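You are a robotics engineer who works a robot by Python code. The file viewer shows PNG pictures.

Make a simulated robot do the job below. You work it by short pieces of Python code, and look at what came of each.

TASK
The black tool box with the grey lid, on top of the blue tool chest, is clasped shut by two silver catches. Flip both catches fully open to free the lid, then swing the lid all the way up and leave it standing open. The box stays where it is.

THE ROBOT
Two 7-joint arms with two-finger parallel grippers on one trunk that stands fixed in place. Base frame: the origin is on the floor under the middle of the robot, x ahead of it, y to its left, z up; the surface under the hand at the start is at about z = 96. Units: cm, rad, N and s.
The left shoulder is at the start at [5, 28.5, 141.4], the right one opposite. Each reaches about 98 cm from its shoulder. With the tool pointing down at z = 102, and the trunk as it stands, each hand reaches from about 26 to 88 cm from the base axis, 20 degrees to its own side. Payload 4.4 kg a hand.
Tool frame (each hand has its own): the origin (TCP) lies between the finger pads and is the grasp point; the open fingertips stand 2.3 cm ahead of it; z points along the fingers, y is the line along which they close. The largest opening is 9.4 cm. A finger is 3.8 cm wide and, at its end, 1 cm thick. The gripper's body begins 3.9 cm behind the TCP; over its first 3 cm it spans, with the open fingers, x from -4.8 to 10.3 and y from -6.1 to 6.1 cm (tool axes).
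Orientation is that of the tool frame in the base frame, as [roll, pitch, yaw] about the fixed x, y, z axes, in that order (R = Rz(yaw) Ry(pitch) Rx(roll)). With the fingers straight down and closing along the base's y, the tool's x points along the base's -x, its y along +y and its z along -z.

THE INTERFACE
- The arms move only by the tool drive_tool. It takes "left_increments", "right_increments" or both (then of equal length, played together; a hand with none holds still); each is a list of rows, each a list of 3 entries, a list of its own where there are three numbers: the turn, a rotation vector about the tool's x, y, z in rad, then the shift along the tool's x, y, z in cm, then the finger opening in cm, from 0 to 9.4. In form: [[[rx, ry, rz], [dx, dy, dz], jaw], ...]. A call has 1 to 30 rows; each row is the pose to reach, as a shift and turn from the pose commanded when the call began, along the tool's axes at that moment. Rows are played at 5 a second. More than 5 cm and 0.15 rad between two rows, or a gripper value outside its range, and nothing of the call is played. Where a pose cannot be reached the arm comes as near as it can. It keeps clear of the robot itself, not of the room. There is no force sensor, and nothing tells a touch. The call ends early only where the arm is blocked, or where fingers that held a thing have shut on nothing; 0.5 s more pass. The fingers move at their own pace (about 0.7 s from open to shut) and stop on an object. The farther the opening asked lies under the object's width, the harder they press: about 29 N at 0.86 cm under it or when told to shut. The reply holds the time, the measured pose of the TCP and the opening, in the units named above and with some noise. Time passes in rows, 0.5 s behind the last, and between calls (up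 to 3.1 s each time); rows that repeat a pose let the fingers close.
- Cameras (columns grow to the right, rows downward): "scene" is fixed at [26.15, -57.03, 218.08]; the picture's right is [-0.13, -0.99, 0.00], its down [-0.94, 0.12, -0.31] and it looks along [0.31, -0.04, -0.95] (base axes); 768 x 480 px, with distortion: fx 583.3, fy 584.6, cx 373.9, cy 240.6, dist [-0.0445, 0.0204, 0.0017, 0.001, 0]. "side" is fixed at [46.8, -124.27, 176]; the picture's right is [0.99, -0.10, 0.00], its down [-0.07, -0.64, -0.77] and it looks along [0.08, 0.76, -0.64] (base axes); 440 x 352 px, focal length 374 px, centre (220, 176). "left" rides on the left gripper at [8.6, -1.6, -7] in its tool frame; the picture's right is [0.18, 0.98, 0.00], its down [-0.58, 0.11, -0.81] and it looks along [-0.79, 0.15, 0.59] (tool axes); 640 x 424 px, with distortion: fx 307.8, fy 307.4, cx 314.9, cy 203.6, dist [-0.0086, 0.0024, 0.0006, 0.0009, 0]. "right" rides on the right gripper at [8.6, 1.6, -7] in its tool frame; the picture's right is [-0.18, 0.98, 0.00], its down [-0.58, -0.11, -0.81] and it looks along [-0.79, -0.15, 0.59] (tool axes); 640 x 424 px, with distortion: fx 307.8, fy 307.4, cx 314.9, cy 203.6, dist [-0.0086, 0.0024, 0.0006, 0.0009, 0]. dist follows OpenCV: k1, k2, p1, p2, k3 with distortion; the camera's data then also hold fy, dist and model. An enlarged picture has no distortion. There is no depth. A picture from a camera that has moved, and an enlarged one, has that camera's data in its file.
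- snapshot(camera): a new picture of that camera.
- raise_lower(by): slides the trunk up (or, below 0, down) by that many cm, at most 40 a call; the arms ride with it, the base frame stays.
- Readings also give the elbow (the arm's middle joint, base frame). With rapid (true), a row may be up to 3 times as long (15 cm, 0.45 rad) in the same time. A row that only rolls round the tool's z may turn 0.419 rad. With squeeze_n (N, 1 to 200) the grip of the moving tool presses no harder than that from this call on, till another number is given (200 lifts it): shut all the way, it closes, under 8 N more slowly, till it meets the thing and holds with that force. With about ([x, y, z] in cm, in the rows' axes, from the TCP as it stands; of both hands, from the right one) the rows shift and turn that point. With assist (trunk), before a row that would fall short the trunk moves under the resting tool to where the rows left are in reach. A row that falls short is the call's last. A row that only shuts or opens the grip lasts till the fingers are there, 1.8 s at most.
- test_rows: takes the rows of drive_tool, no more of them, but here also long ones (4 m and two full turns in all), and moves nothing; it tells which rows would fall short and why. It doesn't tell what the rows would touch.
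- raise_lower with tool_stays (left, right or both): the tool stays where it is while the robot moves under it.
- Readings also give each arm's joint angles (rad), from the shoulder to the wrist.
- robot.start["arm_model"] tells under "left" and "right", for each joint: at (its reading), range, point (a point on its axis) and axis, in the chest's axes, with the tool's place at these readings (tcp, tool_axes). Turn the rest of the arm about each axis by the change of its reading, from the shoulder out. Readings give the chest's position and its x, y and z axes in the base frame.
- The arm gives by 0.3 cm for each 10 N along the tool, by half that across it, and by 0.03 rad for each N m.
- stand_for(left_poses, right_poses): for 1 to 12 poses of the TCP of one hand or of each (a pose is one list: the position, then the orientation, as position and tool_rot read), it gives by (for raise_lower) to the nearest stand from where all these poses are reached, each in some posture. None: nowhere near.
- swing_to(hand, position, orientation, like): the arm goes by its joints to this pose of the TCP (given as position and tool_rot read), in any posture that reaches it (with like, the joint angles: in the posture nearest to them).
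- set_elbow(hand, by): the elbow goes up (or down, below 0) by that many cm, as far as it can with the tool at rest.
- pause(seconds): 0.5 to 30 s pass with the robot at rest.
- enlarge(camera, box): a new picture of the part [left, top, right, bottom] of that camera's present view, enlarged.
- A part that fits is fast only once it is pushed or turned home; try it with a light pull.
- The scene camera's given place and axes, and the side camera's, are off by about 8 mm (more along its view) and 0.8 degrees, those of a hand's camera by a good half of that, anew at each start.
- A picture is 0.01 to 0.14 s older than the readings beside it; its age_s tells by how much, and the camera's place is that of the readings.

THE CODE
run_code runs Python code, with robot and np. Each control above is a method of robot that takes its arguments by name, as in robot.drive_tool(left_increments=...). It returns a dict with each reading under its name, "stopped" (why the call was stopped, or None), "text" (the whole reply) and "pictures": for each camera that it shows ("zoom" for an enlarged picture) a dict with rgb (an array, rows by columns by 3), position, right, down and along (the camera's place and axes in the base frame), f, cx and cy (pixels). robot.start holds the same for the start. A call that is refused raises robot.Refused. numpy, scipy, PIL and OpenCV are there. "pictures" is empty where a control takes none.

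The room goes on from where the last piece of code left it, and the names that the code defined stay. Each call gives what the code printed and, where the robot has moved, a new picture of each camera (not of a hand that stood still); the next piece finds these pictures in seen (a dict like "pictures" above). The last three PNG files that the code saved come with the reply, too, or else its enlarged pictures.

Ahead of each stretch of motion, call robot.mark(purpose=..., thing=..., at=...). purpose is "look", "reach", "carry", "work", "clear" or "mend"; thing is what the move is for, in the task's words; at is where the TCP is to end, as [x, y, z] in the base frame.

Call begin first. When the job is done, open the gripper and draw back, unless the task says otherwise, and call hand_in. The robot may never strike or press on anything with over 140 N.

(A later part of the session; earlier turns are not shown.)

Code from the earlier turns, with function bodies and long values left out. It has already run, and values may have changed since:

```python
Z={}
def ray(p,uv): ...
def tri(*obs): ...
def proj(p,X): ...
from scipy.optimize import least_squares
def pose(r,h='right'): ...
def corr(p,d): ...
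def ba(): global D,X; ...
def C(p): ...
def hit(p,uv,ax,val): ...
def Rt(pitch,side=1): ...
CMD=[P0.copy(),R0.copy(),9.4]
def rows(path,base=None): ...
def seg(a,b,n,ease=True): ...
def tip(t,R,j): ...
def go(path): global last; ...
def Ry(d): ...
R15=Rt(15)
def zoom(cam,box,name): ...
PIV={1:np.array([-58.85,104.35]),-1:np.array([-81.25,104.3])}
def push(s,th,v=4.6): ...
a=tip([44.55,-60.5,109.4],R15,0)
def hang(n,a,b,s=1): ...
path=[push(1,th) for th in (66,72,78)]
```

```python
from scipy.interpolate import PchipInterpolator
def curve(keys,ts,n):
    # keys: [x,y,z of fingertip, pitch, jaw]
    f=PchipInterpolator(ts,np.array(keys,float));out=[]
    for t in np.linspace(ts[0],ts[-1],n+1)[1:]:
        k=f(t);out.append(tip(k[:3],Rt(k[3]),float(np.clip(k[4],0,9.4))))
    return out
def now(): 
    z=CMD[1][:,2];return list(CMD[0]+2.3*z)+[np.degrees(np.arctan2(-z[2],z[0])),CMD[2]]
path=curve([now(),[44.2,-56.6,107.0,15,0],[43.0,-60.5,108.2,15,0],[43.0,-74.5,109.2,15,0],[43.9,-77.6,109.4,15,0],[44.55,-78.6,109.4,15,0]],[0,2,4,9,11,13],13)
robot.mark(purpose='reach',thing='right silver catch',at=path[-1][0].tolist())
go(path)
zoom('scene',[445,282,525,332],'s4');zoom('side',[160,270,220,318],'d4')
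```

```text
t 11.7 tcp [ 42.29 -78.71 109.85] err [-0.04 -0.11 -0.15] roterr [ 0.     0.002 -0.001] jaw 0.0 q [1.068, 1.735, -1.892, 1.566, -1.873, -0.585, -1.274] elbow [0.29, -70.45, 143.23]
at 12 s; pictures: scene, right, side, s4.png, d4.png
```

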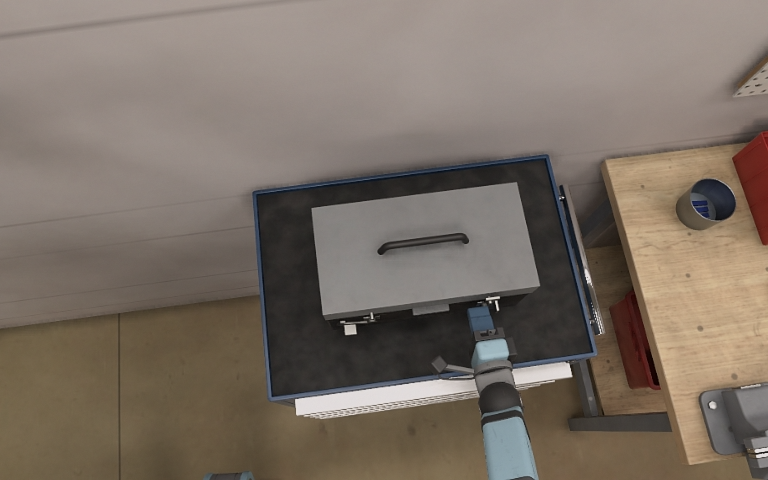

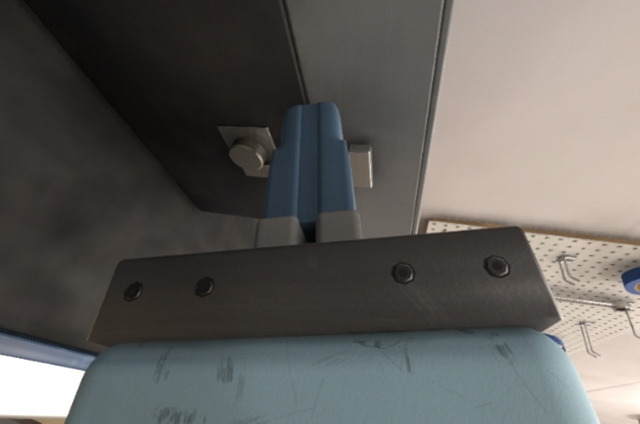

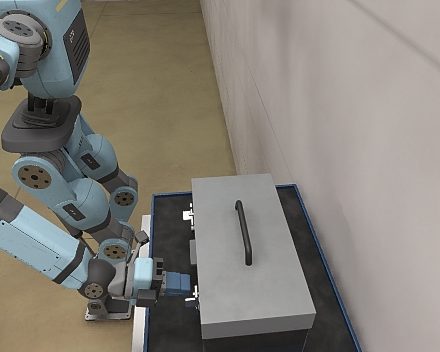

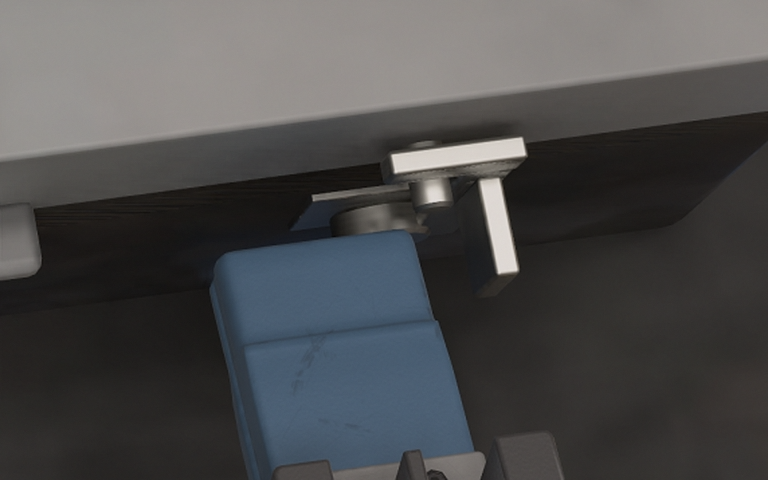

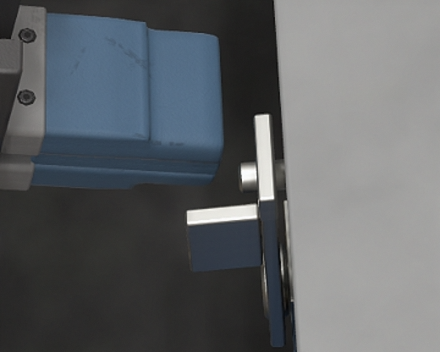

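```python
path=[tip([44.55,-79.45,109.45],R15,0)]+[push(-1,th) for th in (0,8,16,24,32,40,48,55,61,66,70,73,75)]
robot.mark(purpose='work',thing='right silver catch',at=path[-1][0].tolist())
go(path)
zoom('scene',[455,280,535,330],'s5');zoom('side',[160,280,230,336],'d5');zoom('scene',[400,285,464,325],'sLip')
```

```text
t 14.9 tcp [ 42.56 -84.12 106.49] err [-0.17  0.14  0.48] roterr [-0.008 -0.011  0.   ] jaw 0.0 q [0.986, 1.613, -1.916, 1.311, -1.932, -0.737, -1.121] elbow [4.65, -70.83, 140.66]
at 15 s; pictures: scene, right, side, s5.png, d5.png, sLip.png
```

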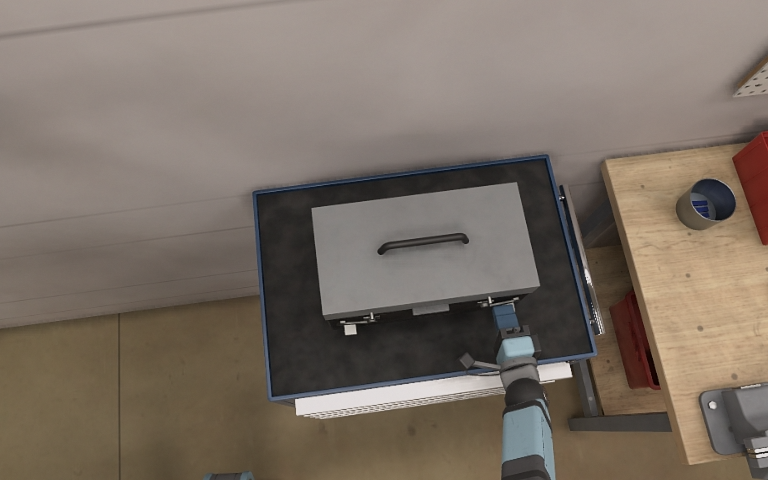

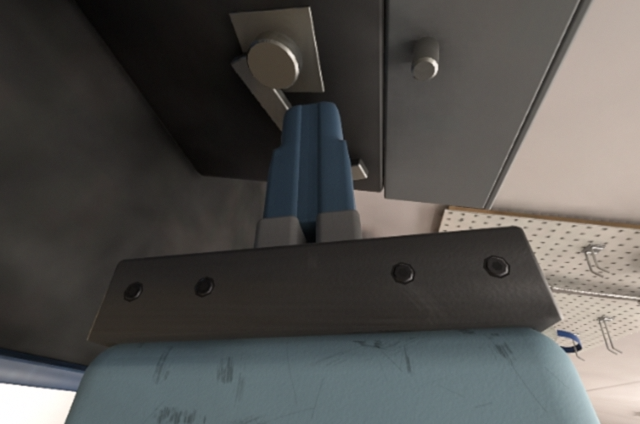

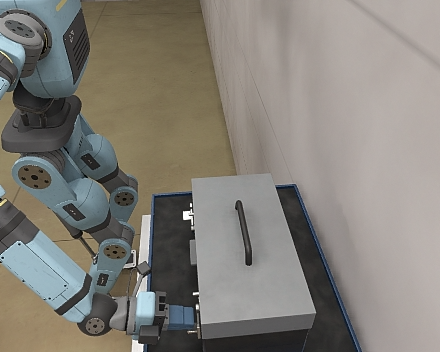

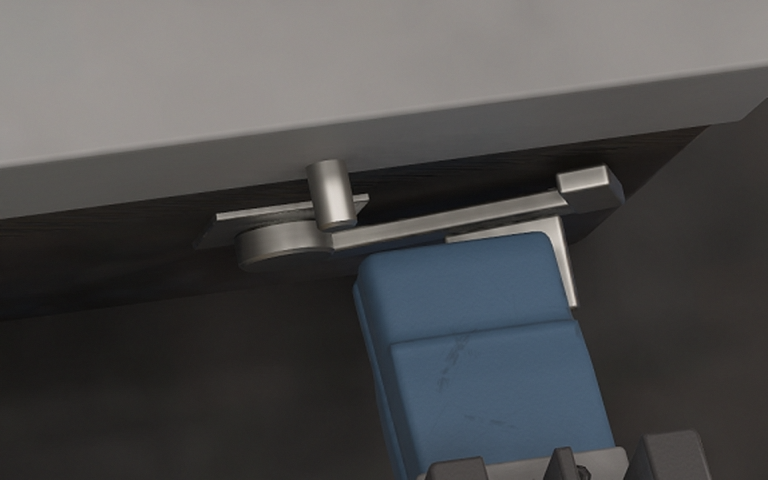

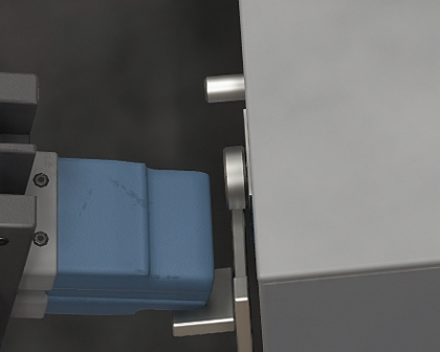

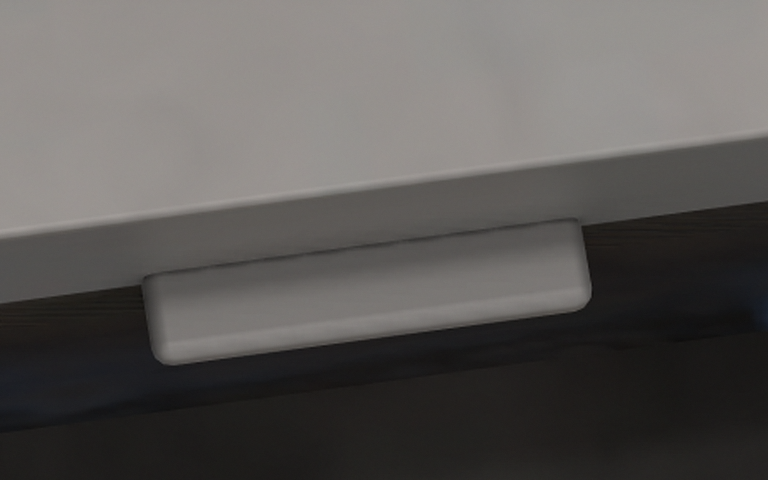

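```python
def hookpt(s,th,u,v,x=45.56):
    t=np.radians(th);return np.array([x,PIV[s][0]+s*(u*np.cos(t)+v*np.sin(t)),PIV[s][1]+v*np.cos(t)-u*np.sin(t)])
for th in (64,67,69,71,74): print(th,proj(C(Z['s5']),hookpt(-1,th,-0.97,6.82)).round(0),proj(C(Z['d5']),hookpt(-1,th,0.95,5.5,43.56)).round(0))
print('lip root',hit(Z['sLip'],(148,277),0,46.38),hit(Z['sLip'],(578,218),0,46.38),hit(Z['rLip'],(150,282),0,46.38),hit(Z['rLip'],(470,223),0,46.38))
print('lid low edge',hit(Z['rLip'],(560,187),0,46.38),hit(Z['r3'],(558,200),0,46.38))
for z in (109.1,109.3): print('lip front',hit(Z['sLip'],(370,325),2,z),hit(Z['sLip'],(370,340),2,z-.5),hit(Z['dLip'],(177,200),2,z-.2),hit(Z['rLip'],(290,197),2,z),hit(Z['rLip'],(290,167),2,z-.8))
# wall position: chest rear rim and floor line
print(hit(Z['scene'],(100,315),2,0),hit(Z['side'],(220,95),2,0))
```

```text
64 [600. 180.] [172. 314.]
67 [606. 182.] [173. 321.]
69 [609. 184.] [173. 325.]
71 [613. 185.] [173. 329.]
74 [616. 188.] [174. 335.]
lip root [ 46.38 -66.67 108.73] [ 46.38 -73.53 108.88] [ 46.38 -73.5  109.02] [ 46.38 -66.78 109.08]
lid low edge [ 46.38 -65.07 108.3 ] [ 46.38 -53.82 108.44]
lip front [ 45.09 -69.97 109.1 ] [ 44.94 -69.99 108.6 ] [ 44.94 -70.09 108.9 ] [ 45.3  -69.94 109.1 ] [ 45.1  -70.04 108.3 ]
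lip front [ 45.06 -69.95 109.3 ] [ 44.91 -69.97 108.8 ] [ 44.94 -70.25 109.1 ] [ 45.21 -69.85 109.3 ] [ 45.02 -69.95 108.5 ]
[79.71 42.07  0.  ] [ 79.66 211.25   0.  ]
at 15 s; pictures: none, as the robot has not moved
```

```python
YL=-69.6
path=curve([now(),[44.1,-83.4,107.2,14,0],[43.0,-79.5,108.2,10,1.3],[43.2,-71.8,108.7,2,2.6],[44.3,YL,108.7,0,2.6],[46.1,YL,108.7,0,2.6]],[0,2,4,8,10,13],13)
robot.mark(purpose='reach',thing='grey lid (front lip)',at=path[-1][0].tolist())
go(path)
zoom('scene',[400,285,464,325],'s6');zoom('side',[160,232,215,276],'d6');zoom('right',[215,40,425,180],'r6')
```

```text
t 18.0 tcp [ 43.71 -69.57 108.54] err [-0.09  0.03 -0.16] roterr [-0.004  0.004 -0.004] jaw 2.49 q [0.984, 1.634, -1.927, 1.705, -1.534, -0.939, -1.669] elbow [4.02, -70.38, 140.95]
at 18 s; pictures: scene, right, side, s6.png, d6.png, r6.png
```

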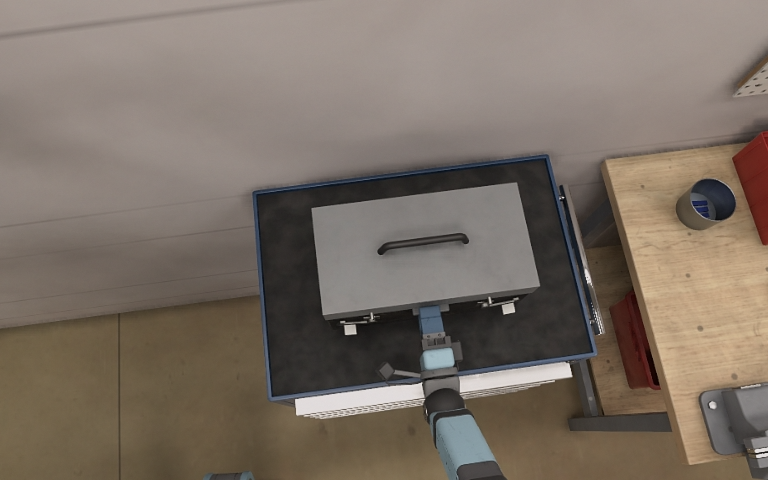

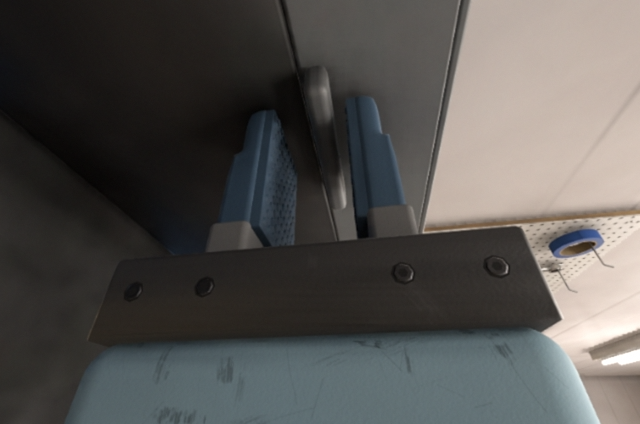

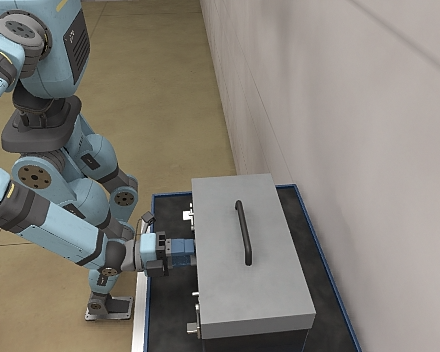

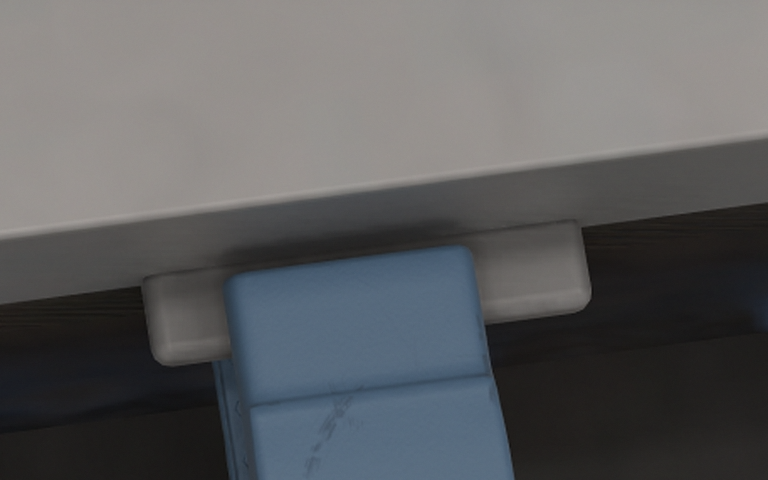

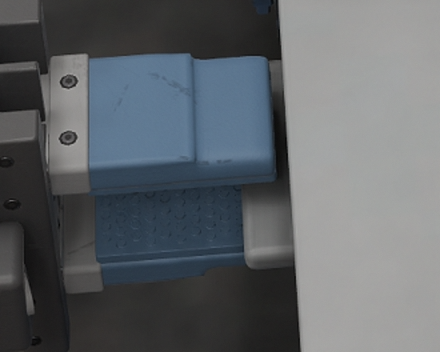

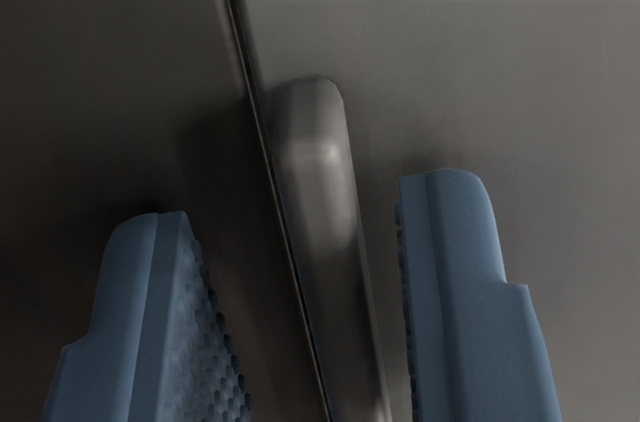

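```python
H=np.array([67.2,YL,108.35])
def lidpose(th,lag=0,jaw=1.3,t0=(46.1,109.0)):
    return tip(H+Ry(th)@(np.array([t0[0],YL,t0[1]])-H),Rt(th-lag),jaw)
path=[tip([46.1,YL,108.85],Rt(0),1.3),tip([46.1,YL,108.95],Rt(0),1.3)]+[lidpose(t) for t in (0.7,2,4.5,8,12,16,20,24,28,32,36,40,44,47.5,50)]
robot.mark(purpose='work',thing='grey lid',at=path[-1][0].tolist())
go(path)
zoom('scene',[290,150,570,325],'s7');zoom('side',[150,112,400,352],'d7');zoom('right',[215,40,425,180],'r7')
```

```text
t 21.8 tcp [ 52.77 -69.55 126.57] err [ 0.11  0.05 -0.12] roterr [-0.     0.005  0.001] jaw 1.31 q [-0.192, 2.166, -0.469, 1.751, -0.565, 0.22, -2.061] elbow [11.09, -64.06, 163.28]
at 22 s; pictures: scene, right, side, s7.png, d7.png, r7.png
```

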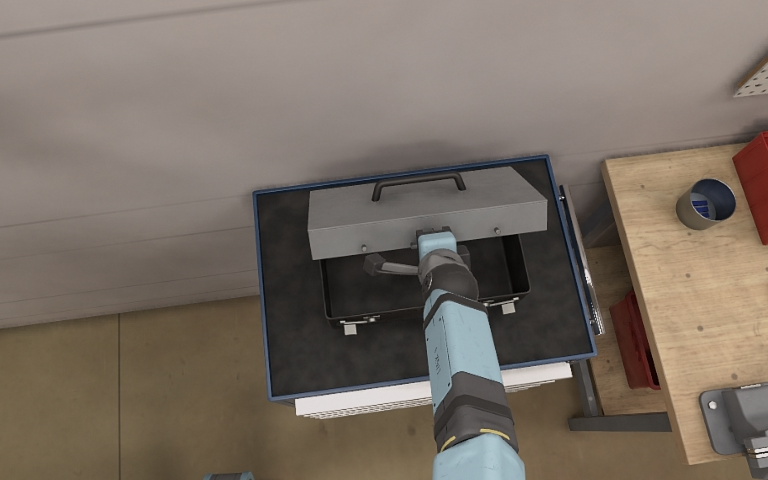

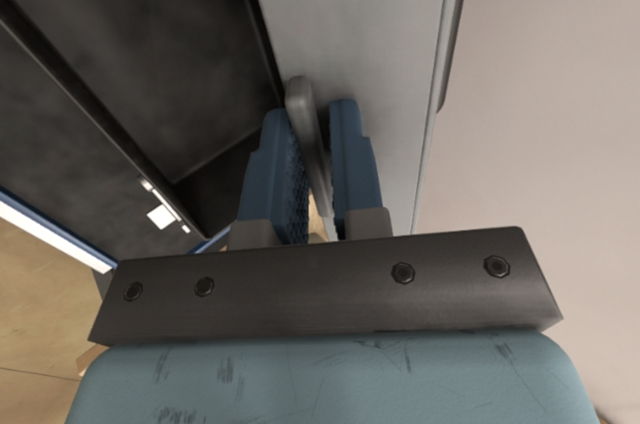

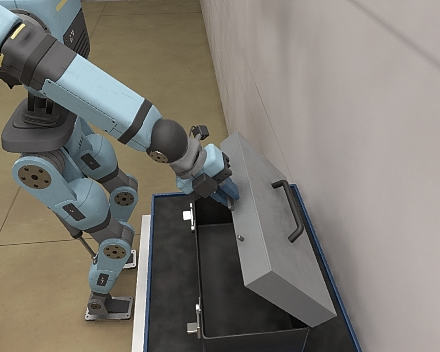

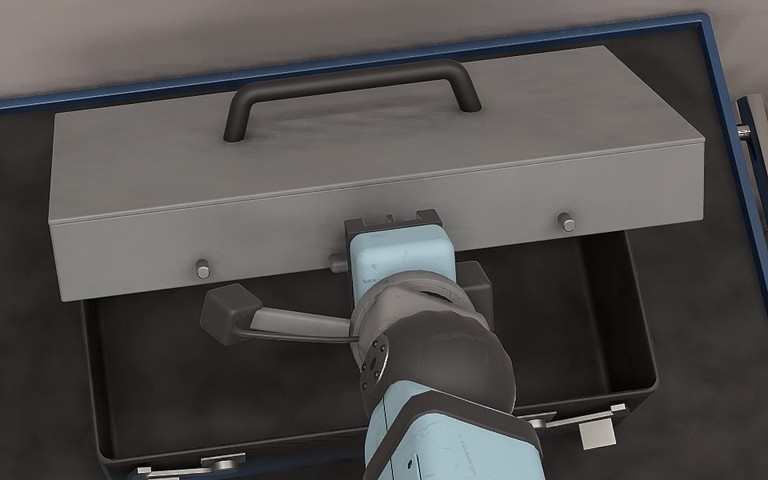

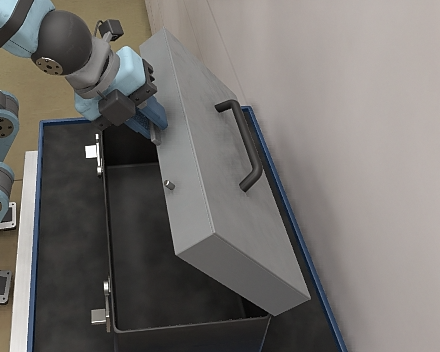

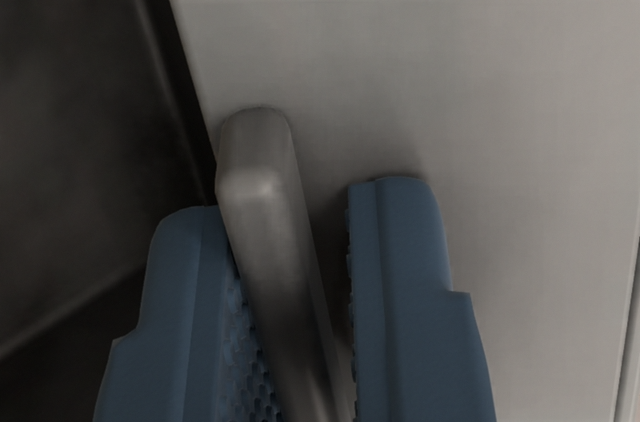

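```python
def T(*o): return tri(*[(C(Z[n]),uv) for n,uv in o])
N={'FL':T(('s7',(48,222)),('d7',(164,27))),'FR':T(('s7',(705,139)),('d7',(216,232))),'BR':T(('s7',(604,45)),('d7',(311,297))),'FRlow':T(('s7',(703,219)),('d7',(175,254)))}
for k in N: print(k,N[k])
def f(v):
    h=np.array([v[0],0,v[1]]);return np.concatenate([(h+Ry(v[2])@(X[k]-h)-N[k][0])[[0,2]] for k in N])
s=least_squares(f,[67,108,50]);print(s.x,s.fun.round(2))
# lip corner relative to the fingers, before and now
A=hit(Z['r6'],(326,152),1,-66.75);B=hit(Z['r7'],(266,186),1,-66.75);print(A,B,H+Ry(-s.x[2])@(B-H))
path=[lidpose(t,lag=(t-50)*.25) for t in range(55,116,5)]
print(robot.test_rows(right_increments=rows(path))['text'])
path=[lidpose(t,lag=0) for t in range(55,116,5)]
print(robot.test_rows(right_increments=rows(path))['text'])
print('handle',T(('s7',(445,68)),('d7',(259,168))))
```

```text
FL (array([ 57.81, -49.98, 127.61]), [0.04, 0.04])
FR (array([ 57.81, -90.  , 127.68]), [0.12, 0.12])
BR (array([ 71.25, -89.99, 112.36]), [0.06, 0.06])
FRlow (array([ 53.69, -89.93, 124.3 ]), [0.0, 0.0])
[ 67.68597704 108.15423559  48.56767968] [-0.05  0.25 -0.15  0.01  0.17 -0.21  0.02 -0.04]
[ 45.09 -66.75 109.26] [ 53.39 -66.75 125.96] [ 44.85855656 -66.75       109.649271  ]
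right hand would fall short: row 12, 13 (row 12: the arm is stretched; short by 0.5 cm and 0.017 rad; no clear posture reaches the last pose from here; with assist the robot looks for a place from which the rows are in reach)
right hand would fall short: row 10, 11, 12, 13 (row 10: joint 1, 2 at its end (1 is at the shoulder); short by 0.9 cm and 0.035 rad; no clear posture reaches the last pose from here; with assist the robot looks for a place from which the rows are in reach)
handle (array([ 67.02, -76.39, 121.79]), [0.08, 0.08])
at 22 s; pictures: scene, side
```

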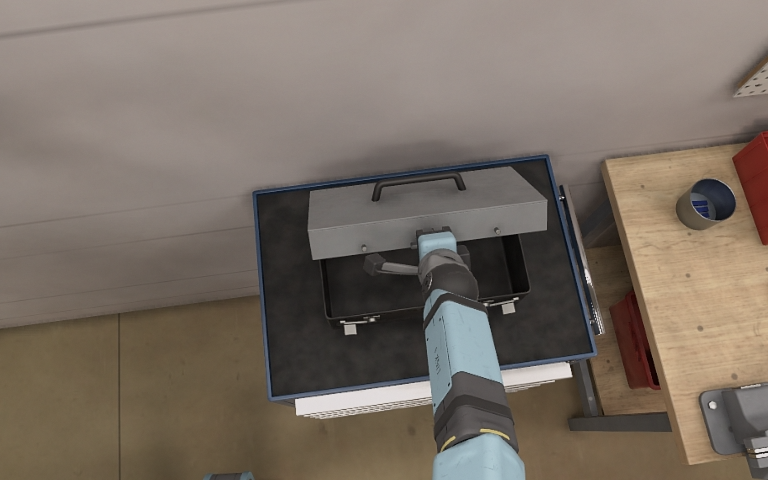

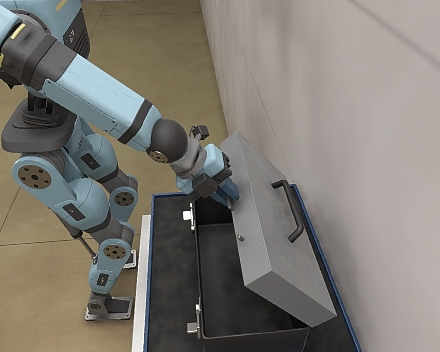

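```python
H=np.array([67.6,YL,108.28])
def lid2(th):
    al=max(0,(th-50)*0.45);w=float(np.interp(th,[55,70],[1.3,1.7]));a=np.radians(al)
    # lower fingertip at the lip's underside, upper one 2.5 mm off the lid's front
    return lidpose(th,al,w,(46.12+0.5*w*np.sin(a),108.35+0.5*w*np.cos(a)))
print(CMD[0],lid2(49)[0])
path=[lid2(t) for t in (51,54,58,62,66,70,74,78,82,85.5,88)]
robot.mark(purpose='work',thing='grey lid',at=path[-1][0].tolist())
go(path)
zoom('scene',[290,130,570,305],'s8');zoom('side',[150,112,400,352],'d8');zoom('right',[215,40,425,180],'r8')
```

```text
[ 52.65669882 -69.6        126.69325192] [ 52.54230719 -69.6        126.69935632]
t 24.5 tcp [ 67.1  -69.49 131.64] err [ 0.11  0.11 -0.06] roterr [-0.001  0.002  0.001] jaw 1.71 q [-0.731, 2.386, -0.024, 1.187, -0.445, 0.817, -1.955] elbow [26.94, -57.15, 162.46]
at 24 s; pictures: scene, right, side, s8.png, d8.png, r8.png
```

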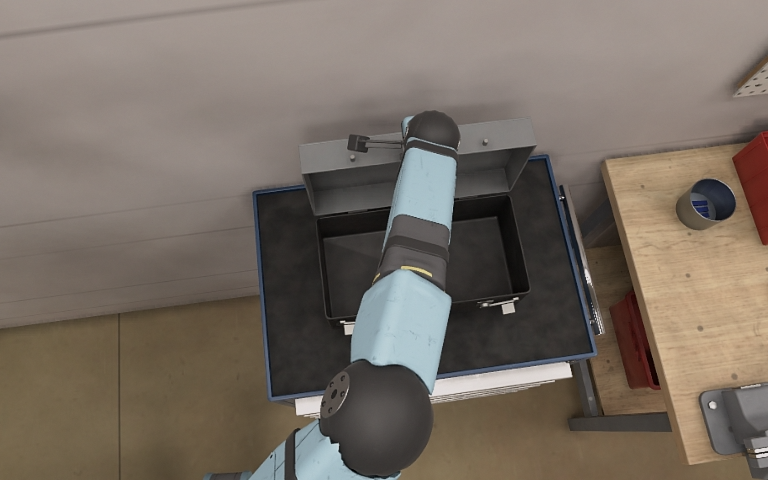

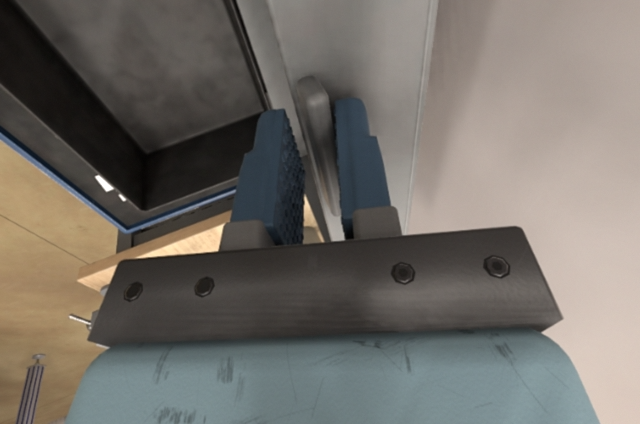

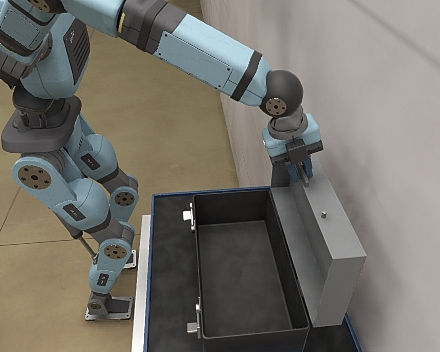

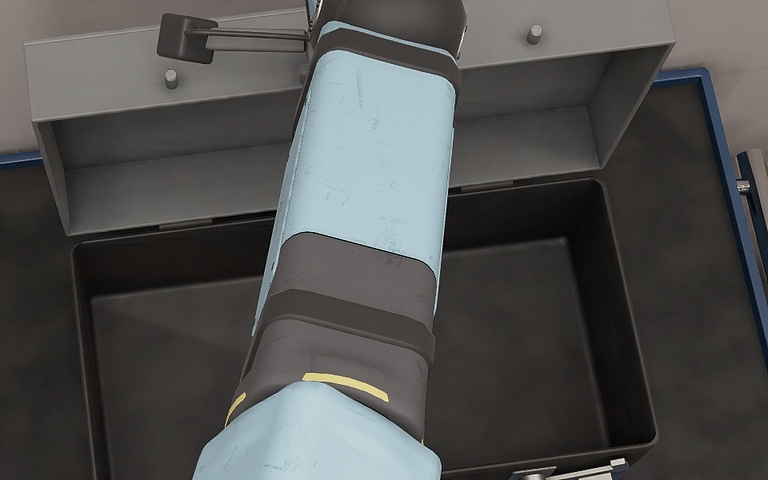

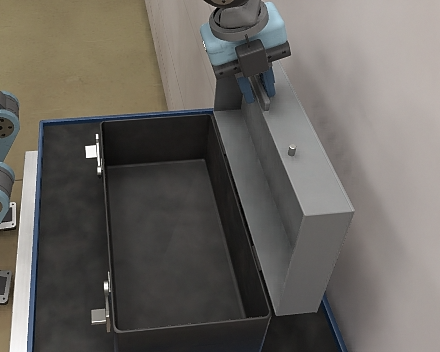

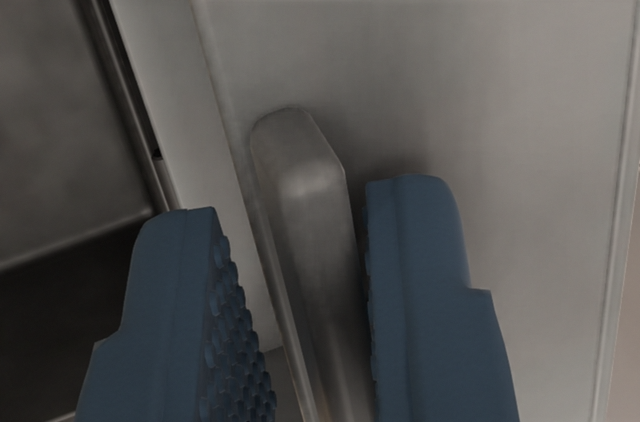

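```python
N={'FR':T(('s8',(668,-30)),('d8',(354,210))),'FRlow':T(('s8',(676,41)),('d8',(304,215)))}
p=N['FRlow'][0];th=np.degrees(np.arctan2(p[2]-H[2],H[0]-p[0]));print(N['FRlow'],th,np.hypot(p[2]-H[2],H[0]-p[0]))
U=CMD[0]+CMD[1]@[0,0.85,2.3];print('rear tip in lid frame',H+Ry(-th)@(U-H))
def lid3(d):
    # rear fingertip carried on round the hinge by d degrees
    w=float(np.interp(d,[0,13,21],[1.7,5.6,6.5]));R=Rt(70.9+0.6*d)
    v=U-H;v=v*(1+np.interp(d,[0,13,21],[0,0.2,0.3])/np.linalg.norm(v))
    return tip(H+Ry(d)@v-R[:,1]*w/2,R,w)
path=[lid3(d) for d in (1.5,3.5,5.5,7.5,9.5,11.5,13)]
print(robot.test_rows(right_increments=rows(path+[lid3(17),lid3(21)]))['text'])
robot.mark(purpose='work',thing='grey lid',at=path[-1][0].tolist())
go(path)
zoom('scene',[280,80,560,255],'s9');zoom('side',[150,112,400,352],'d9');zoom('right',[150,20,510,260],'r9')
```

```text
(array([ 67.23, -89.92, 129.23]), [0.03, 0.03]) 88.98819882120743 20.953267048362637
rear tip in lid frame [ 46.09396461 -69.6        109.60414192]
every row is in reach
t 26.1 tcp [ 70.22 -69.61 130.73] err [ 0.   -0.01 -0.21] roterr [ 0.003 -0.003  0.001] jaw 5.63 q [-0.915, 2.423, 0.105, 0.963, -0.463, 1.025, -1.943] elbow [31.5, -55.89, 159.1]
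at 26 s; pictures: scene, right, side, s9.png, d9.png, r9.png
```

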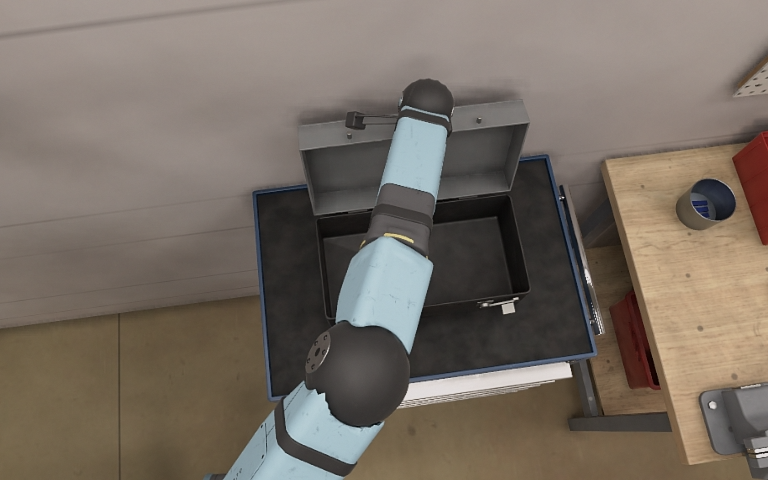

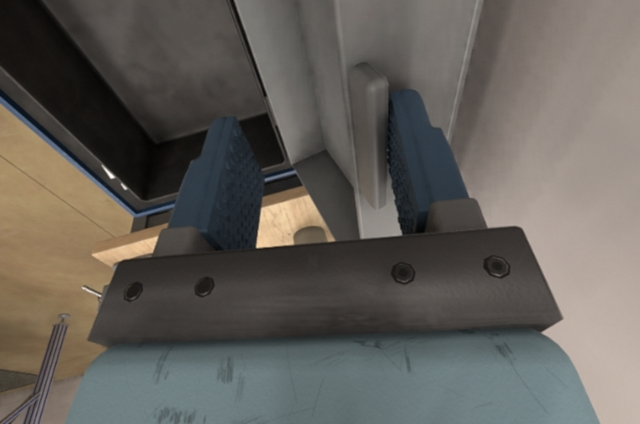

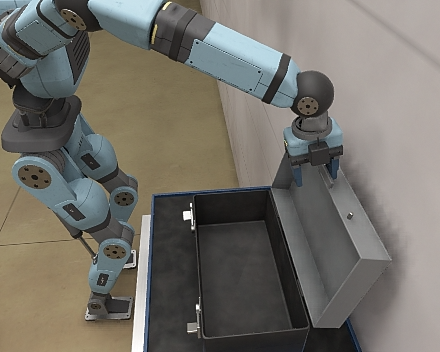

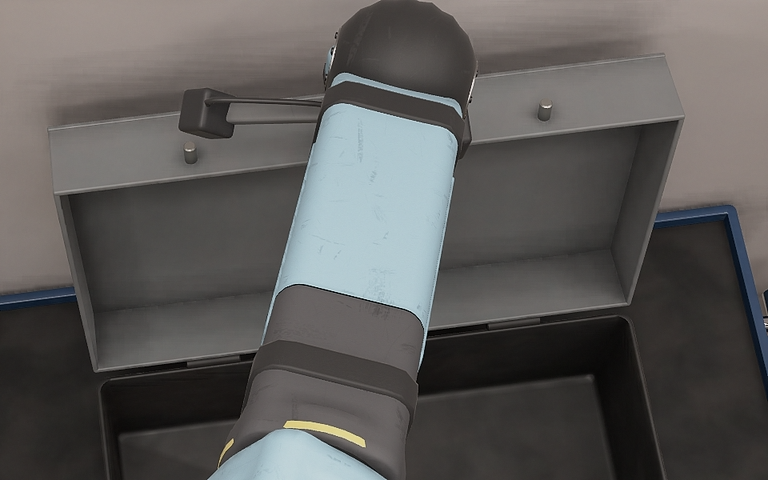

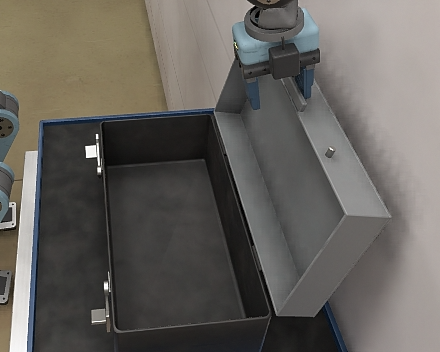

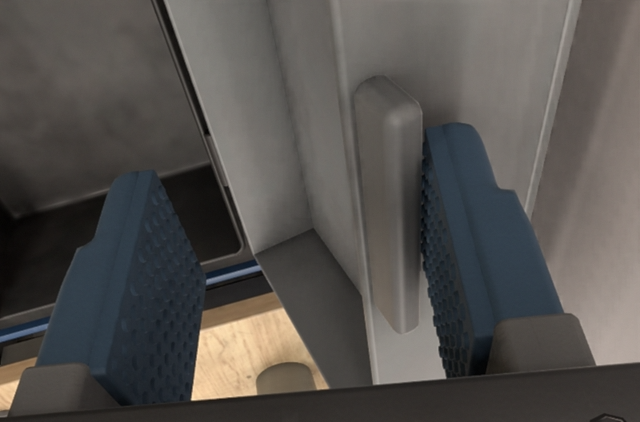

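```python
def ang(p): return round(float(np.degrees(np.arctan2(p[2]-H[2],H[0]-p[0]))),1)
p=T(('s9',(685,117)),('d9',(346,216)));print(p,ang(p[0]),T(('s9',(664,53)),('d9',(391,217))))
print('rail rear end',hit(Z['d9'],(321,58),1,YL-2.3))
def lid4(d):
    w=float(np.interp(d,[13,21],[5.6,7.0]));R=Rt(78.7-0.3*(d-13))
    v=U-H;v=v*(1+np.interp(d,[13,21],[0.2,0.4])/np.linalg.norm(v))
    return tip(H+Ry(d)@v-R[:,1]*w/2,R,w)
path=[lid4(d) for d in (14.3,15.8,17.3,18.8,20)]
P,R,_=path[-1];print('body rear',P+R@[0,5.6,-3.9],P+R@[0,3.4+1,2.3])
print(robot.test_rows(right_increments=rows(path))['text'])
robot.mark(purpose='work',thing='grey lid',at=path[-1][0].tolist())
go(path)
zoom('scene',[280,80,560,255],'s10');zoom('side',[170,112,420,352],'d10');zoom('right',[150,20,510,260],'r10')
```

```text
(array([ 71.92, -90.  , 128.52]), [0.01, 0.01]) 102.0 (array([ 77.15, -89.99, 127.61]), [0.02, 0.02])
rail rear end [ 74.18 -71.9  136.01]
body rear [ 76.6842674  -69.6        135.06954211] [ 76.95377335 -69.6        128.76023418]
every row is in reach
t 27.7 tcp [ 72.21 -69.63 129.94] err [ 0.07 -0.03 -0.04] roterr [ 0.001  0.003 -0.002] jaw 6.95 q [-0.983, 2.433, 0.148, 0.892, -0.442, 1.012, -1.96] elbow [32.8, -55.6, 157.34]
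at 28 s; pictures: scene, right, side, s10.png, d10.png, r10.png
```

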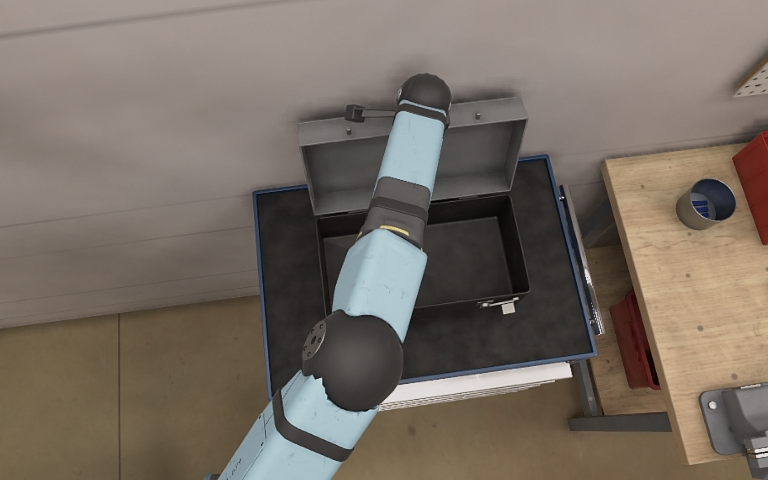

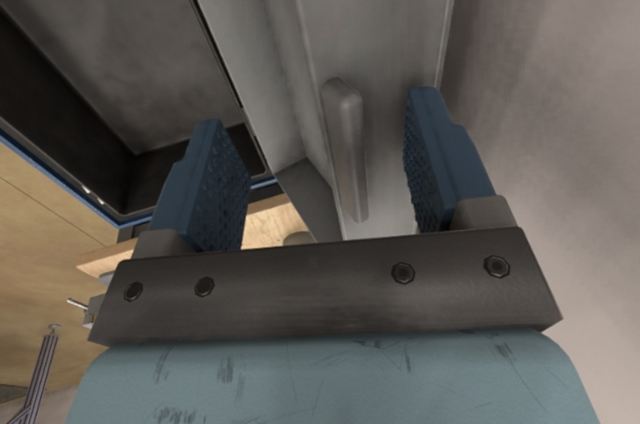

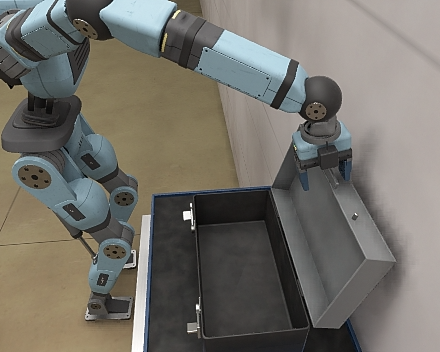

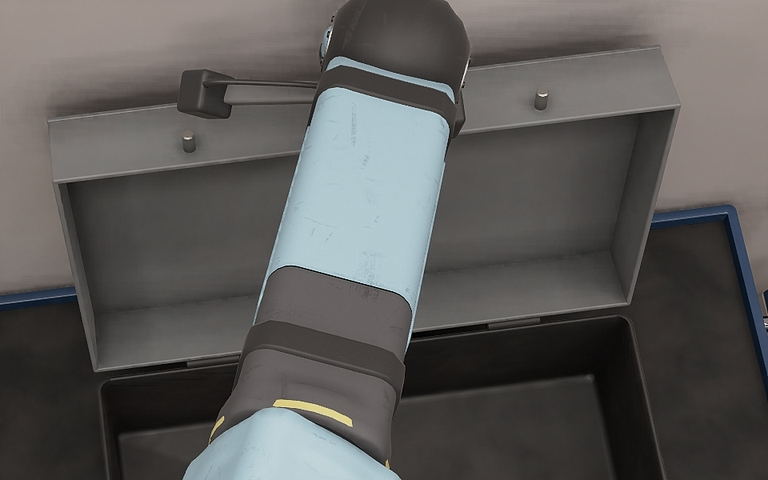

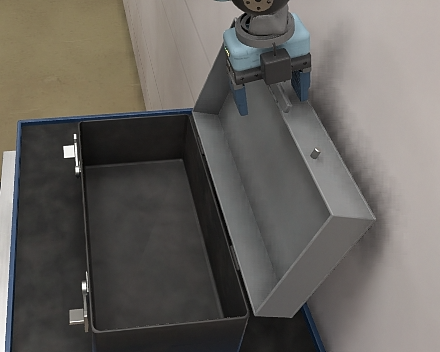

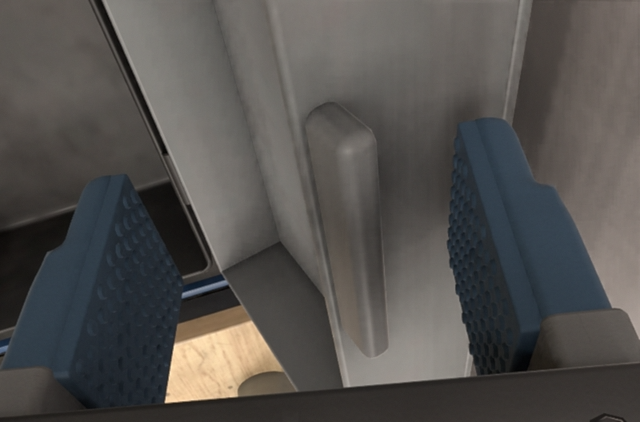

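```python
p=T(('s10',(681,106)),('d10',(332,216)));print(p,ang(p[0]))
n=now();print(n)
path=curve([n,[n[0]-0.7,YL,n[2]+3.0,73,7.2],[n[0]-4.5,YL+0.5,n[2]+6.5,69,8.8],[58,-66,138,66,9.4],[47,-62,139,65,9.4]],[0,2.5,5,9,13],13)
t=robot.test_rows(right_increments=rows(path))['text'];print(t)
if 'every row' in t:
    robot.mark(purpose='clear',thing='grey lid',at=path[-1][0].tolist())
    go(path)
    zoom('scene',[240,80,640,350],'s11');zoom('side',[170,112,420,352],'d11')
```

```text
(array([ 72.83, -89.98, 128.36]), [0.01, 0.01]) 104.6
[np.float64(72.67355948849912), np.float64(-69.6), np.float64(127.74054340736372), np.float64(76.60000000000001), 6.825]
every row is in reach
t 30.9 tcp [ 46.12 -62.06 141.16] err [ 0.09 -0.06  0.08] roterr [-0.    -0.002 -0.005] jaw 9.22 q [0.178, 2.339, -0.443, 1.923, -0.859, 0.752, -1.613] elbow [1.74, -59.26, 169.73]
at 31 s; pictures: scene, right, side, s11.png, d11.png
```

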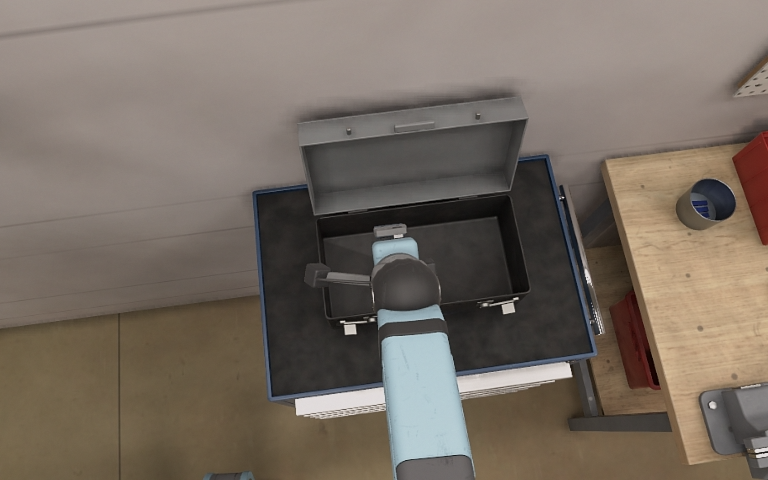

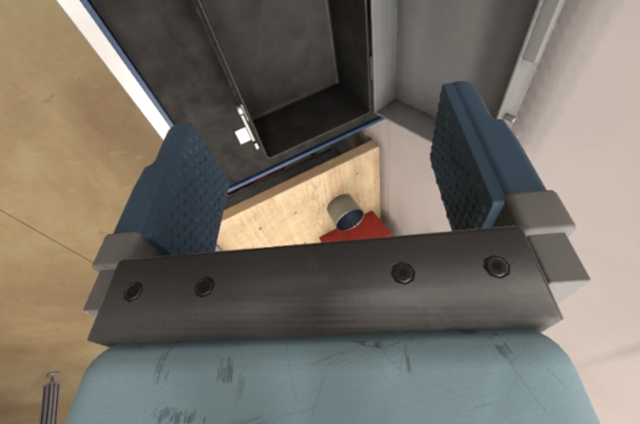

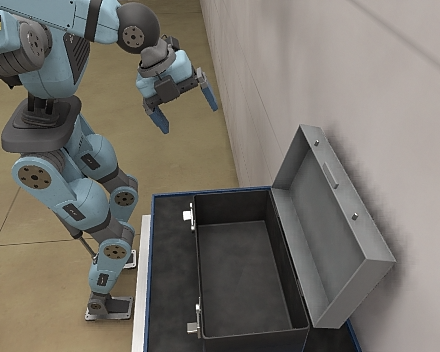

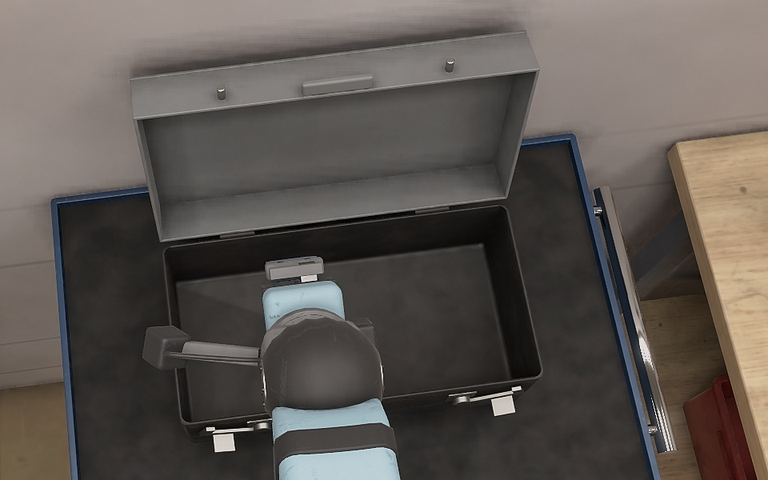

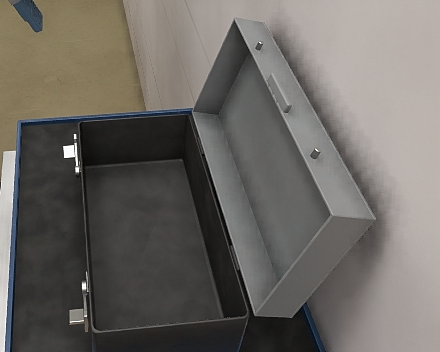

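```python
zoom('scene',[325,298,405,348],'s12');zoom('scene',[455,280,535,330],'s13');zoom('side',[160,280,230,336],'d13')
for th in (64,67,69): print(th,proj(C(Z['s12']),hookpt(1,th,-0.97,6.82)).round(0),proj(C(Z['s13']),hookpt(-1,th,-0.97,6.82)).round(0))
```

```text
64 [164. 233.] [600. 180.]
67 [155. 237.] [606. 182.]
69 [150. 240.] [609. 184.]
at 31 s; pictures: s12.png, s13.png, d13.png
```

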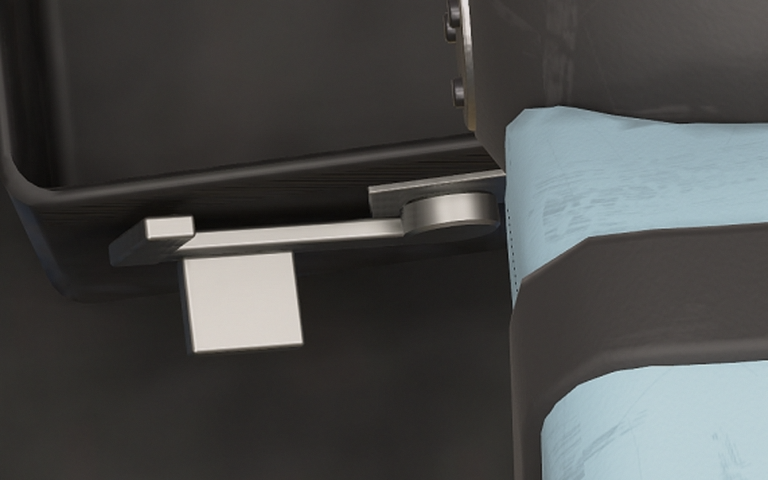

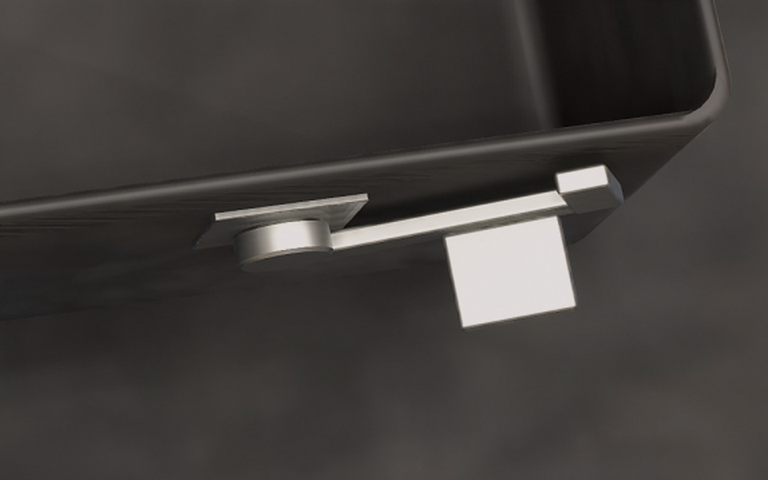

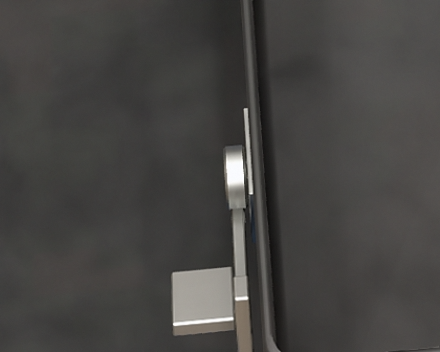

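Request:
hand_in()

```text
Handed in.
```

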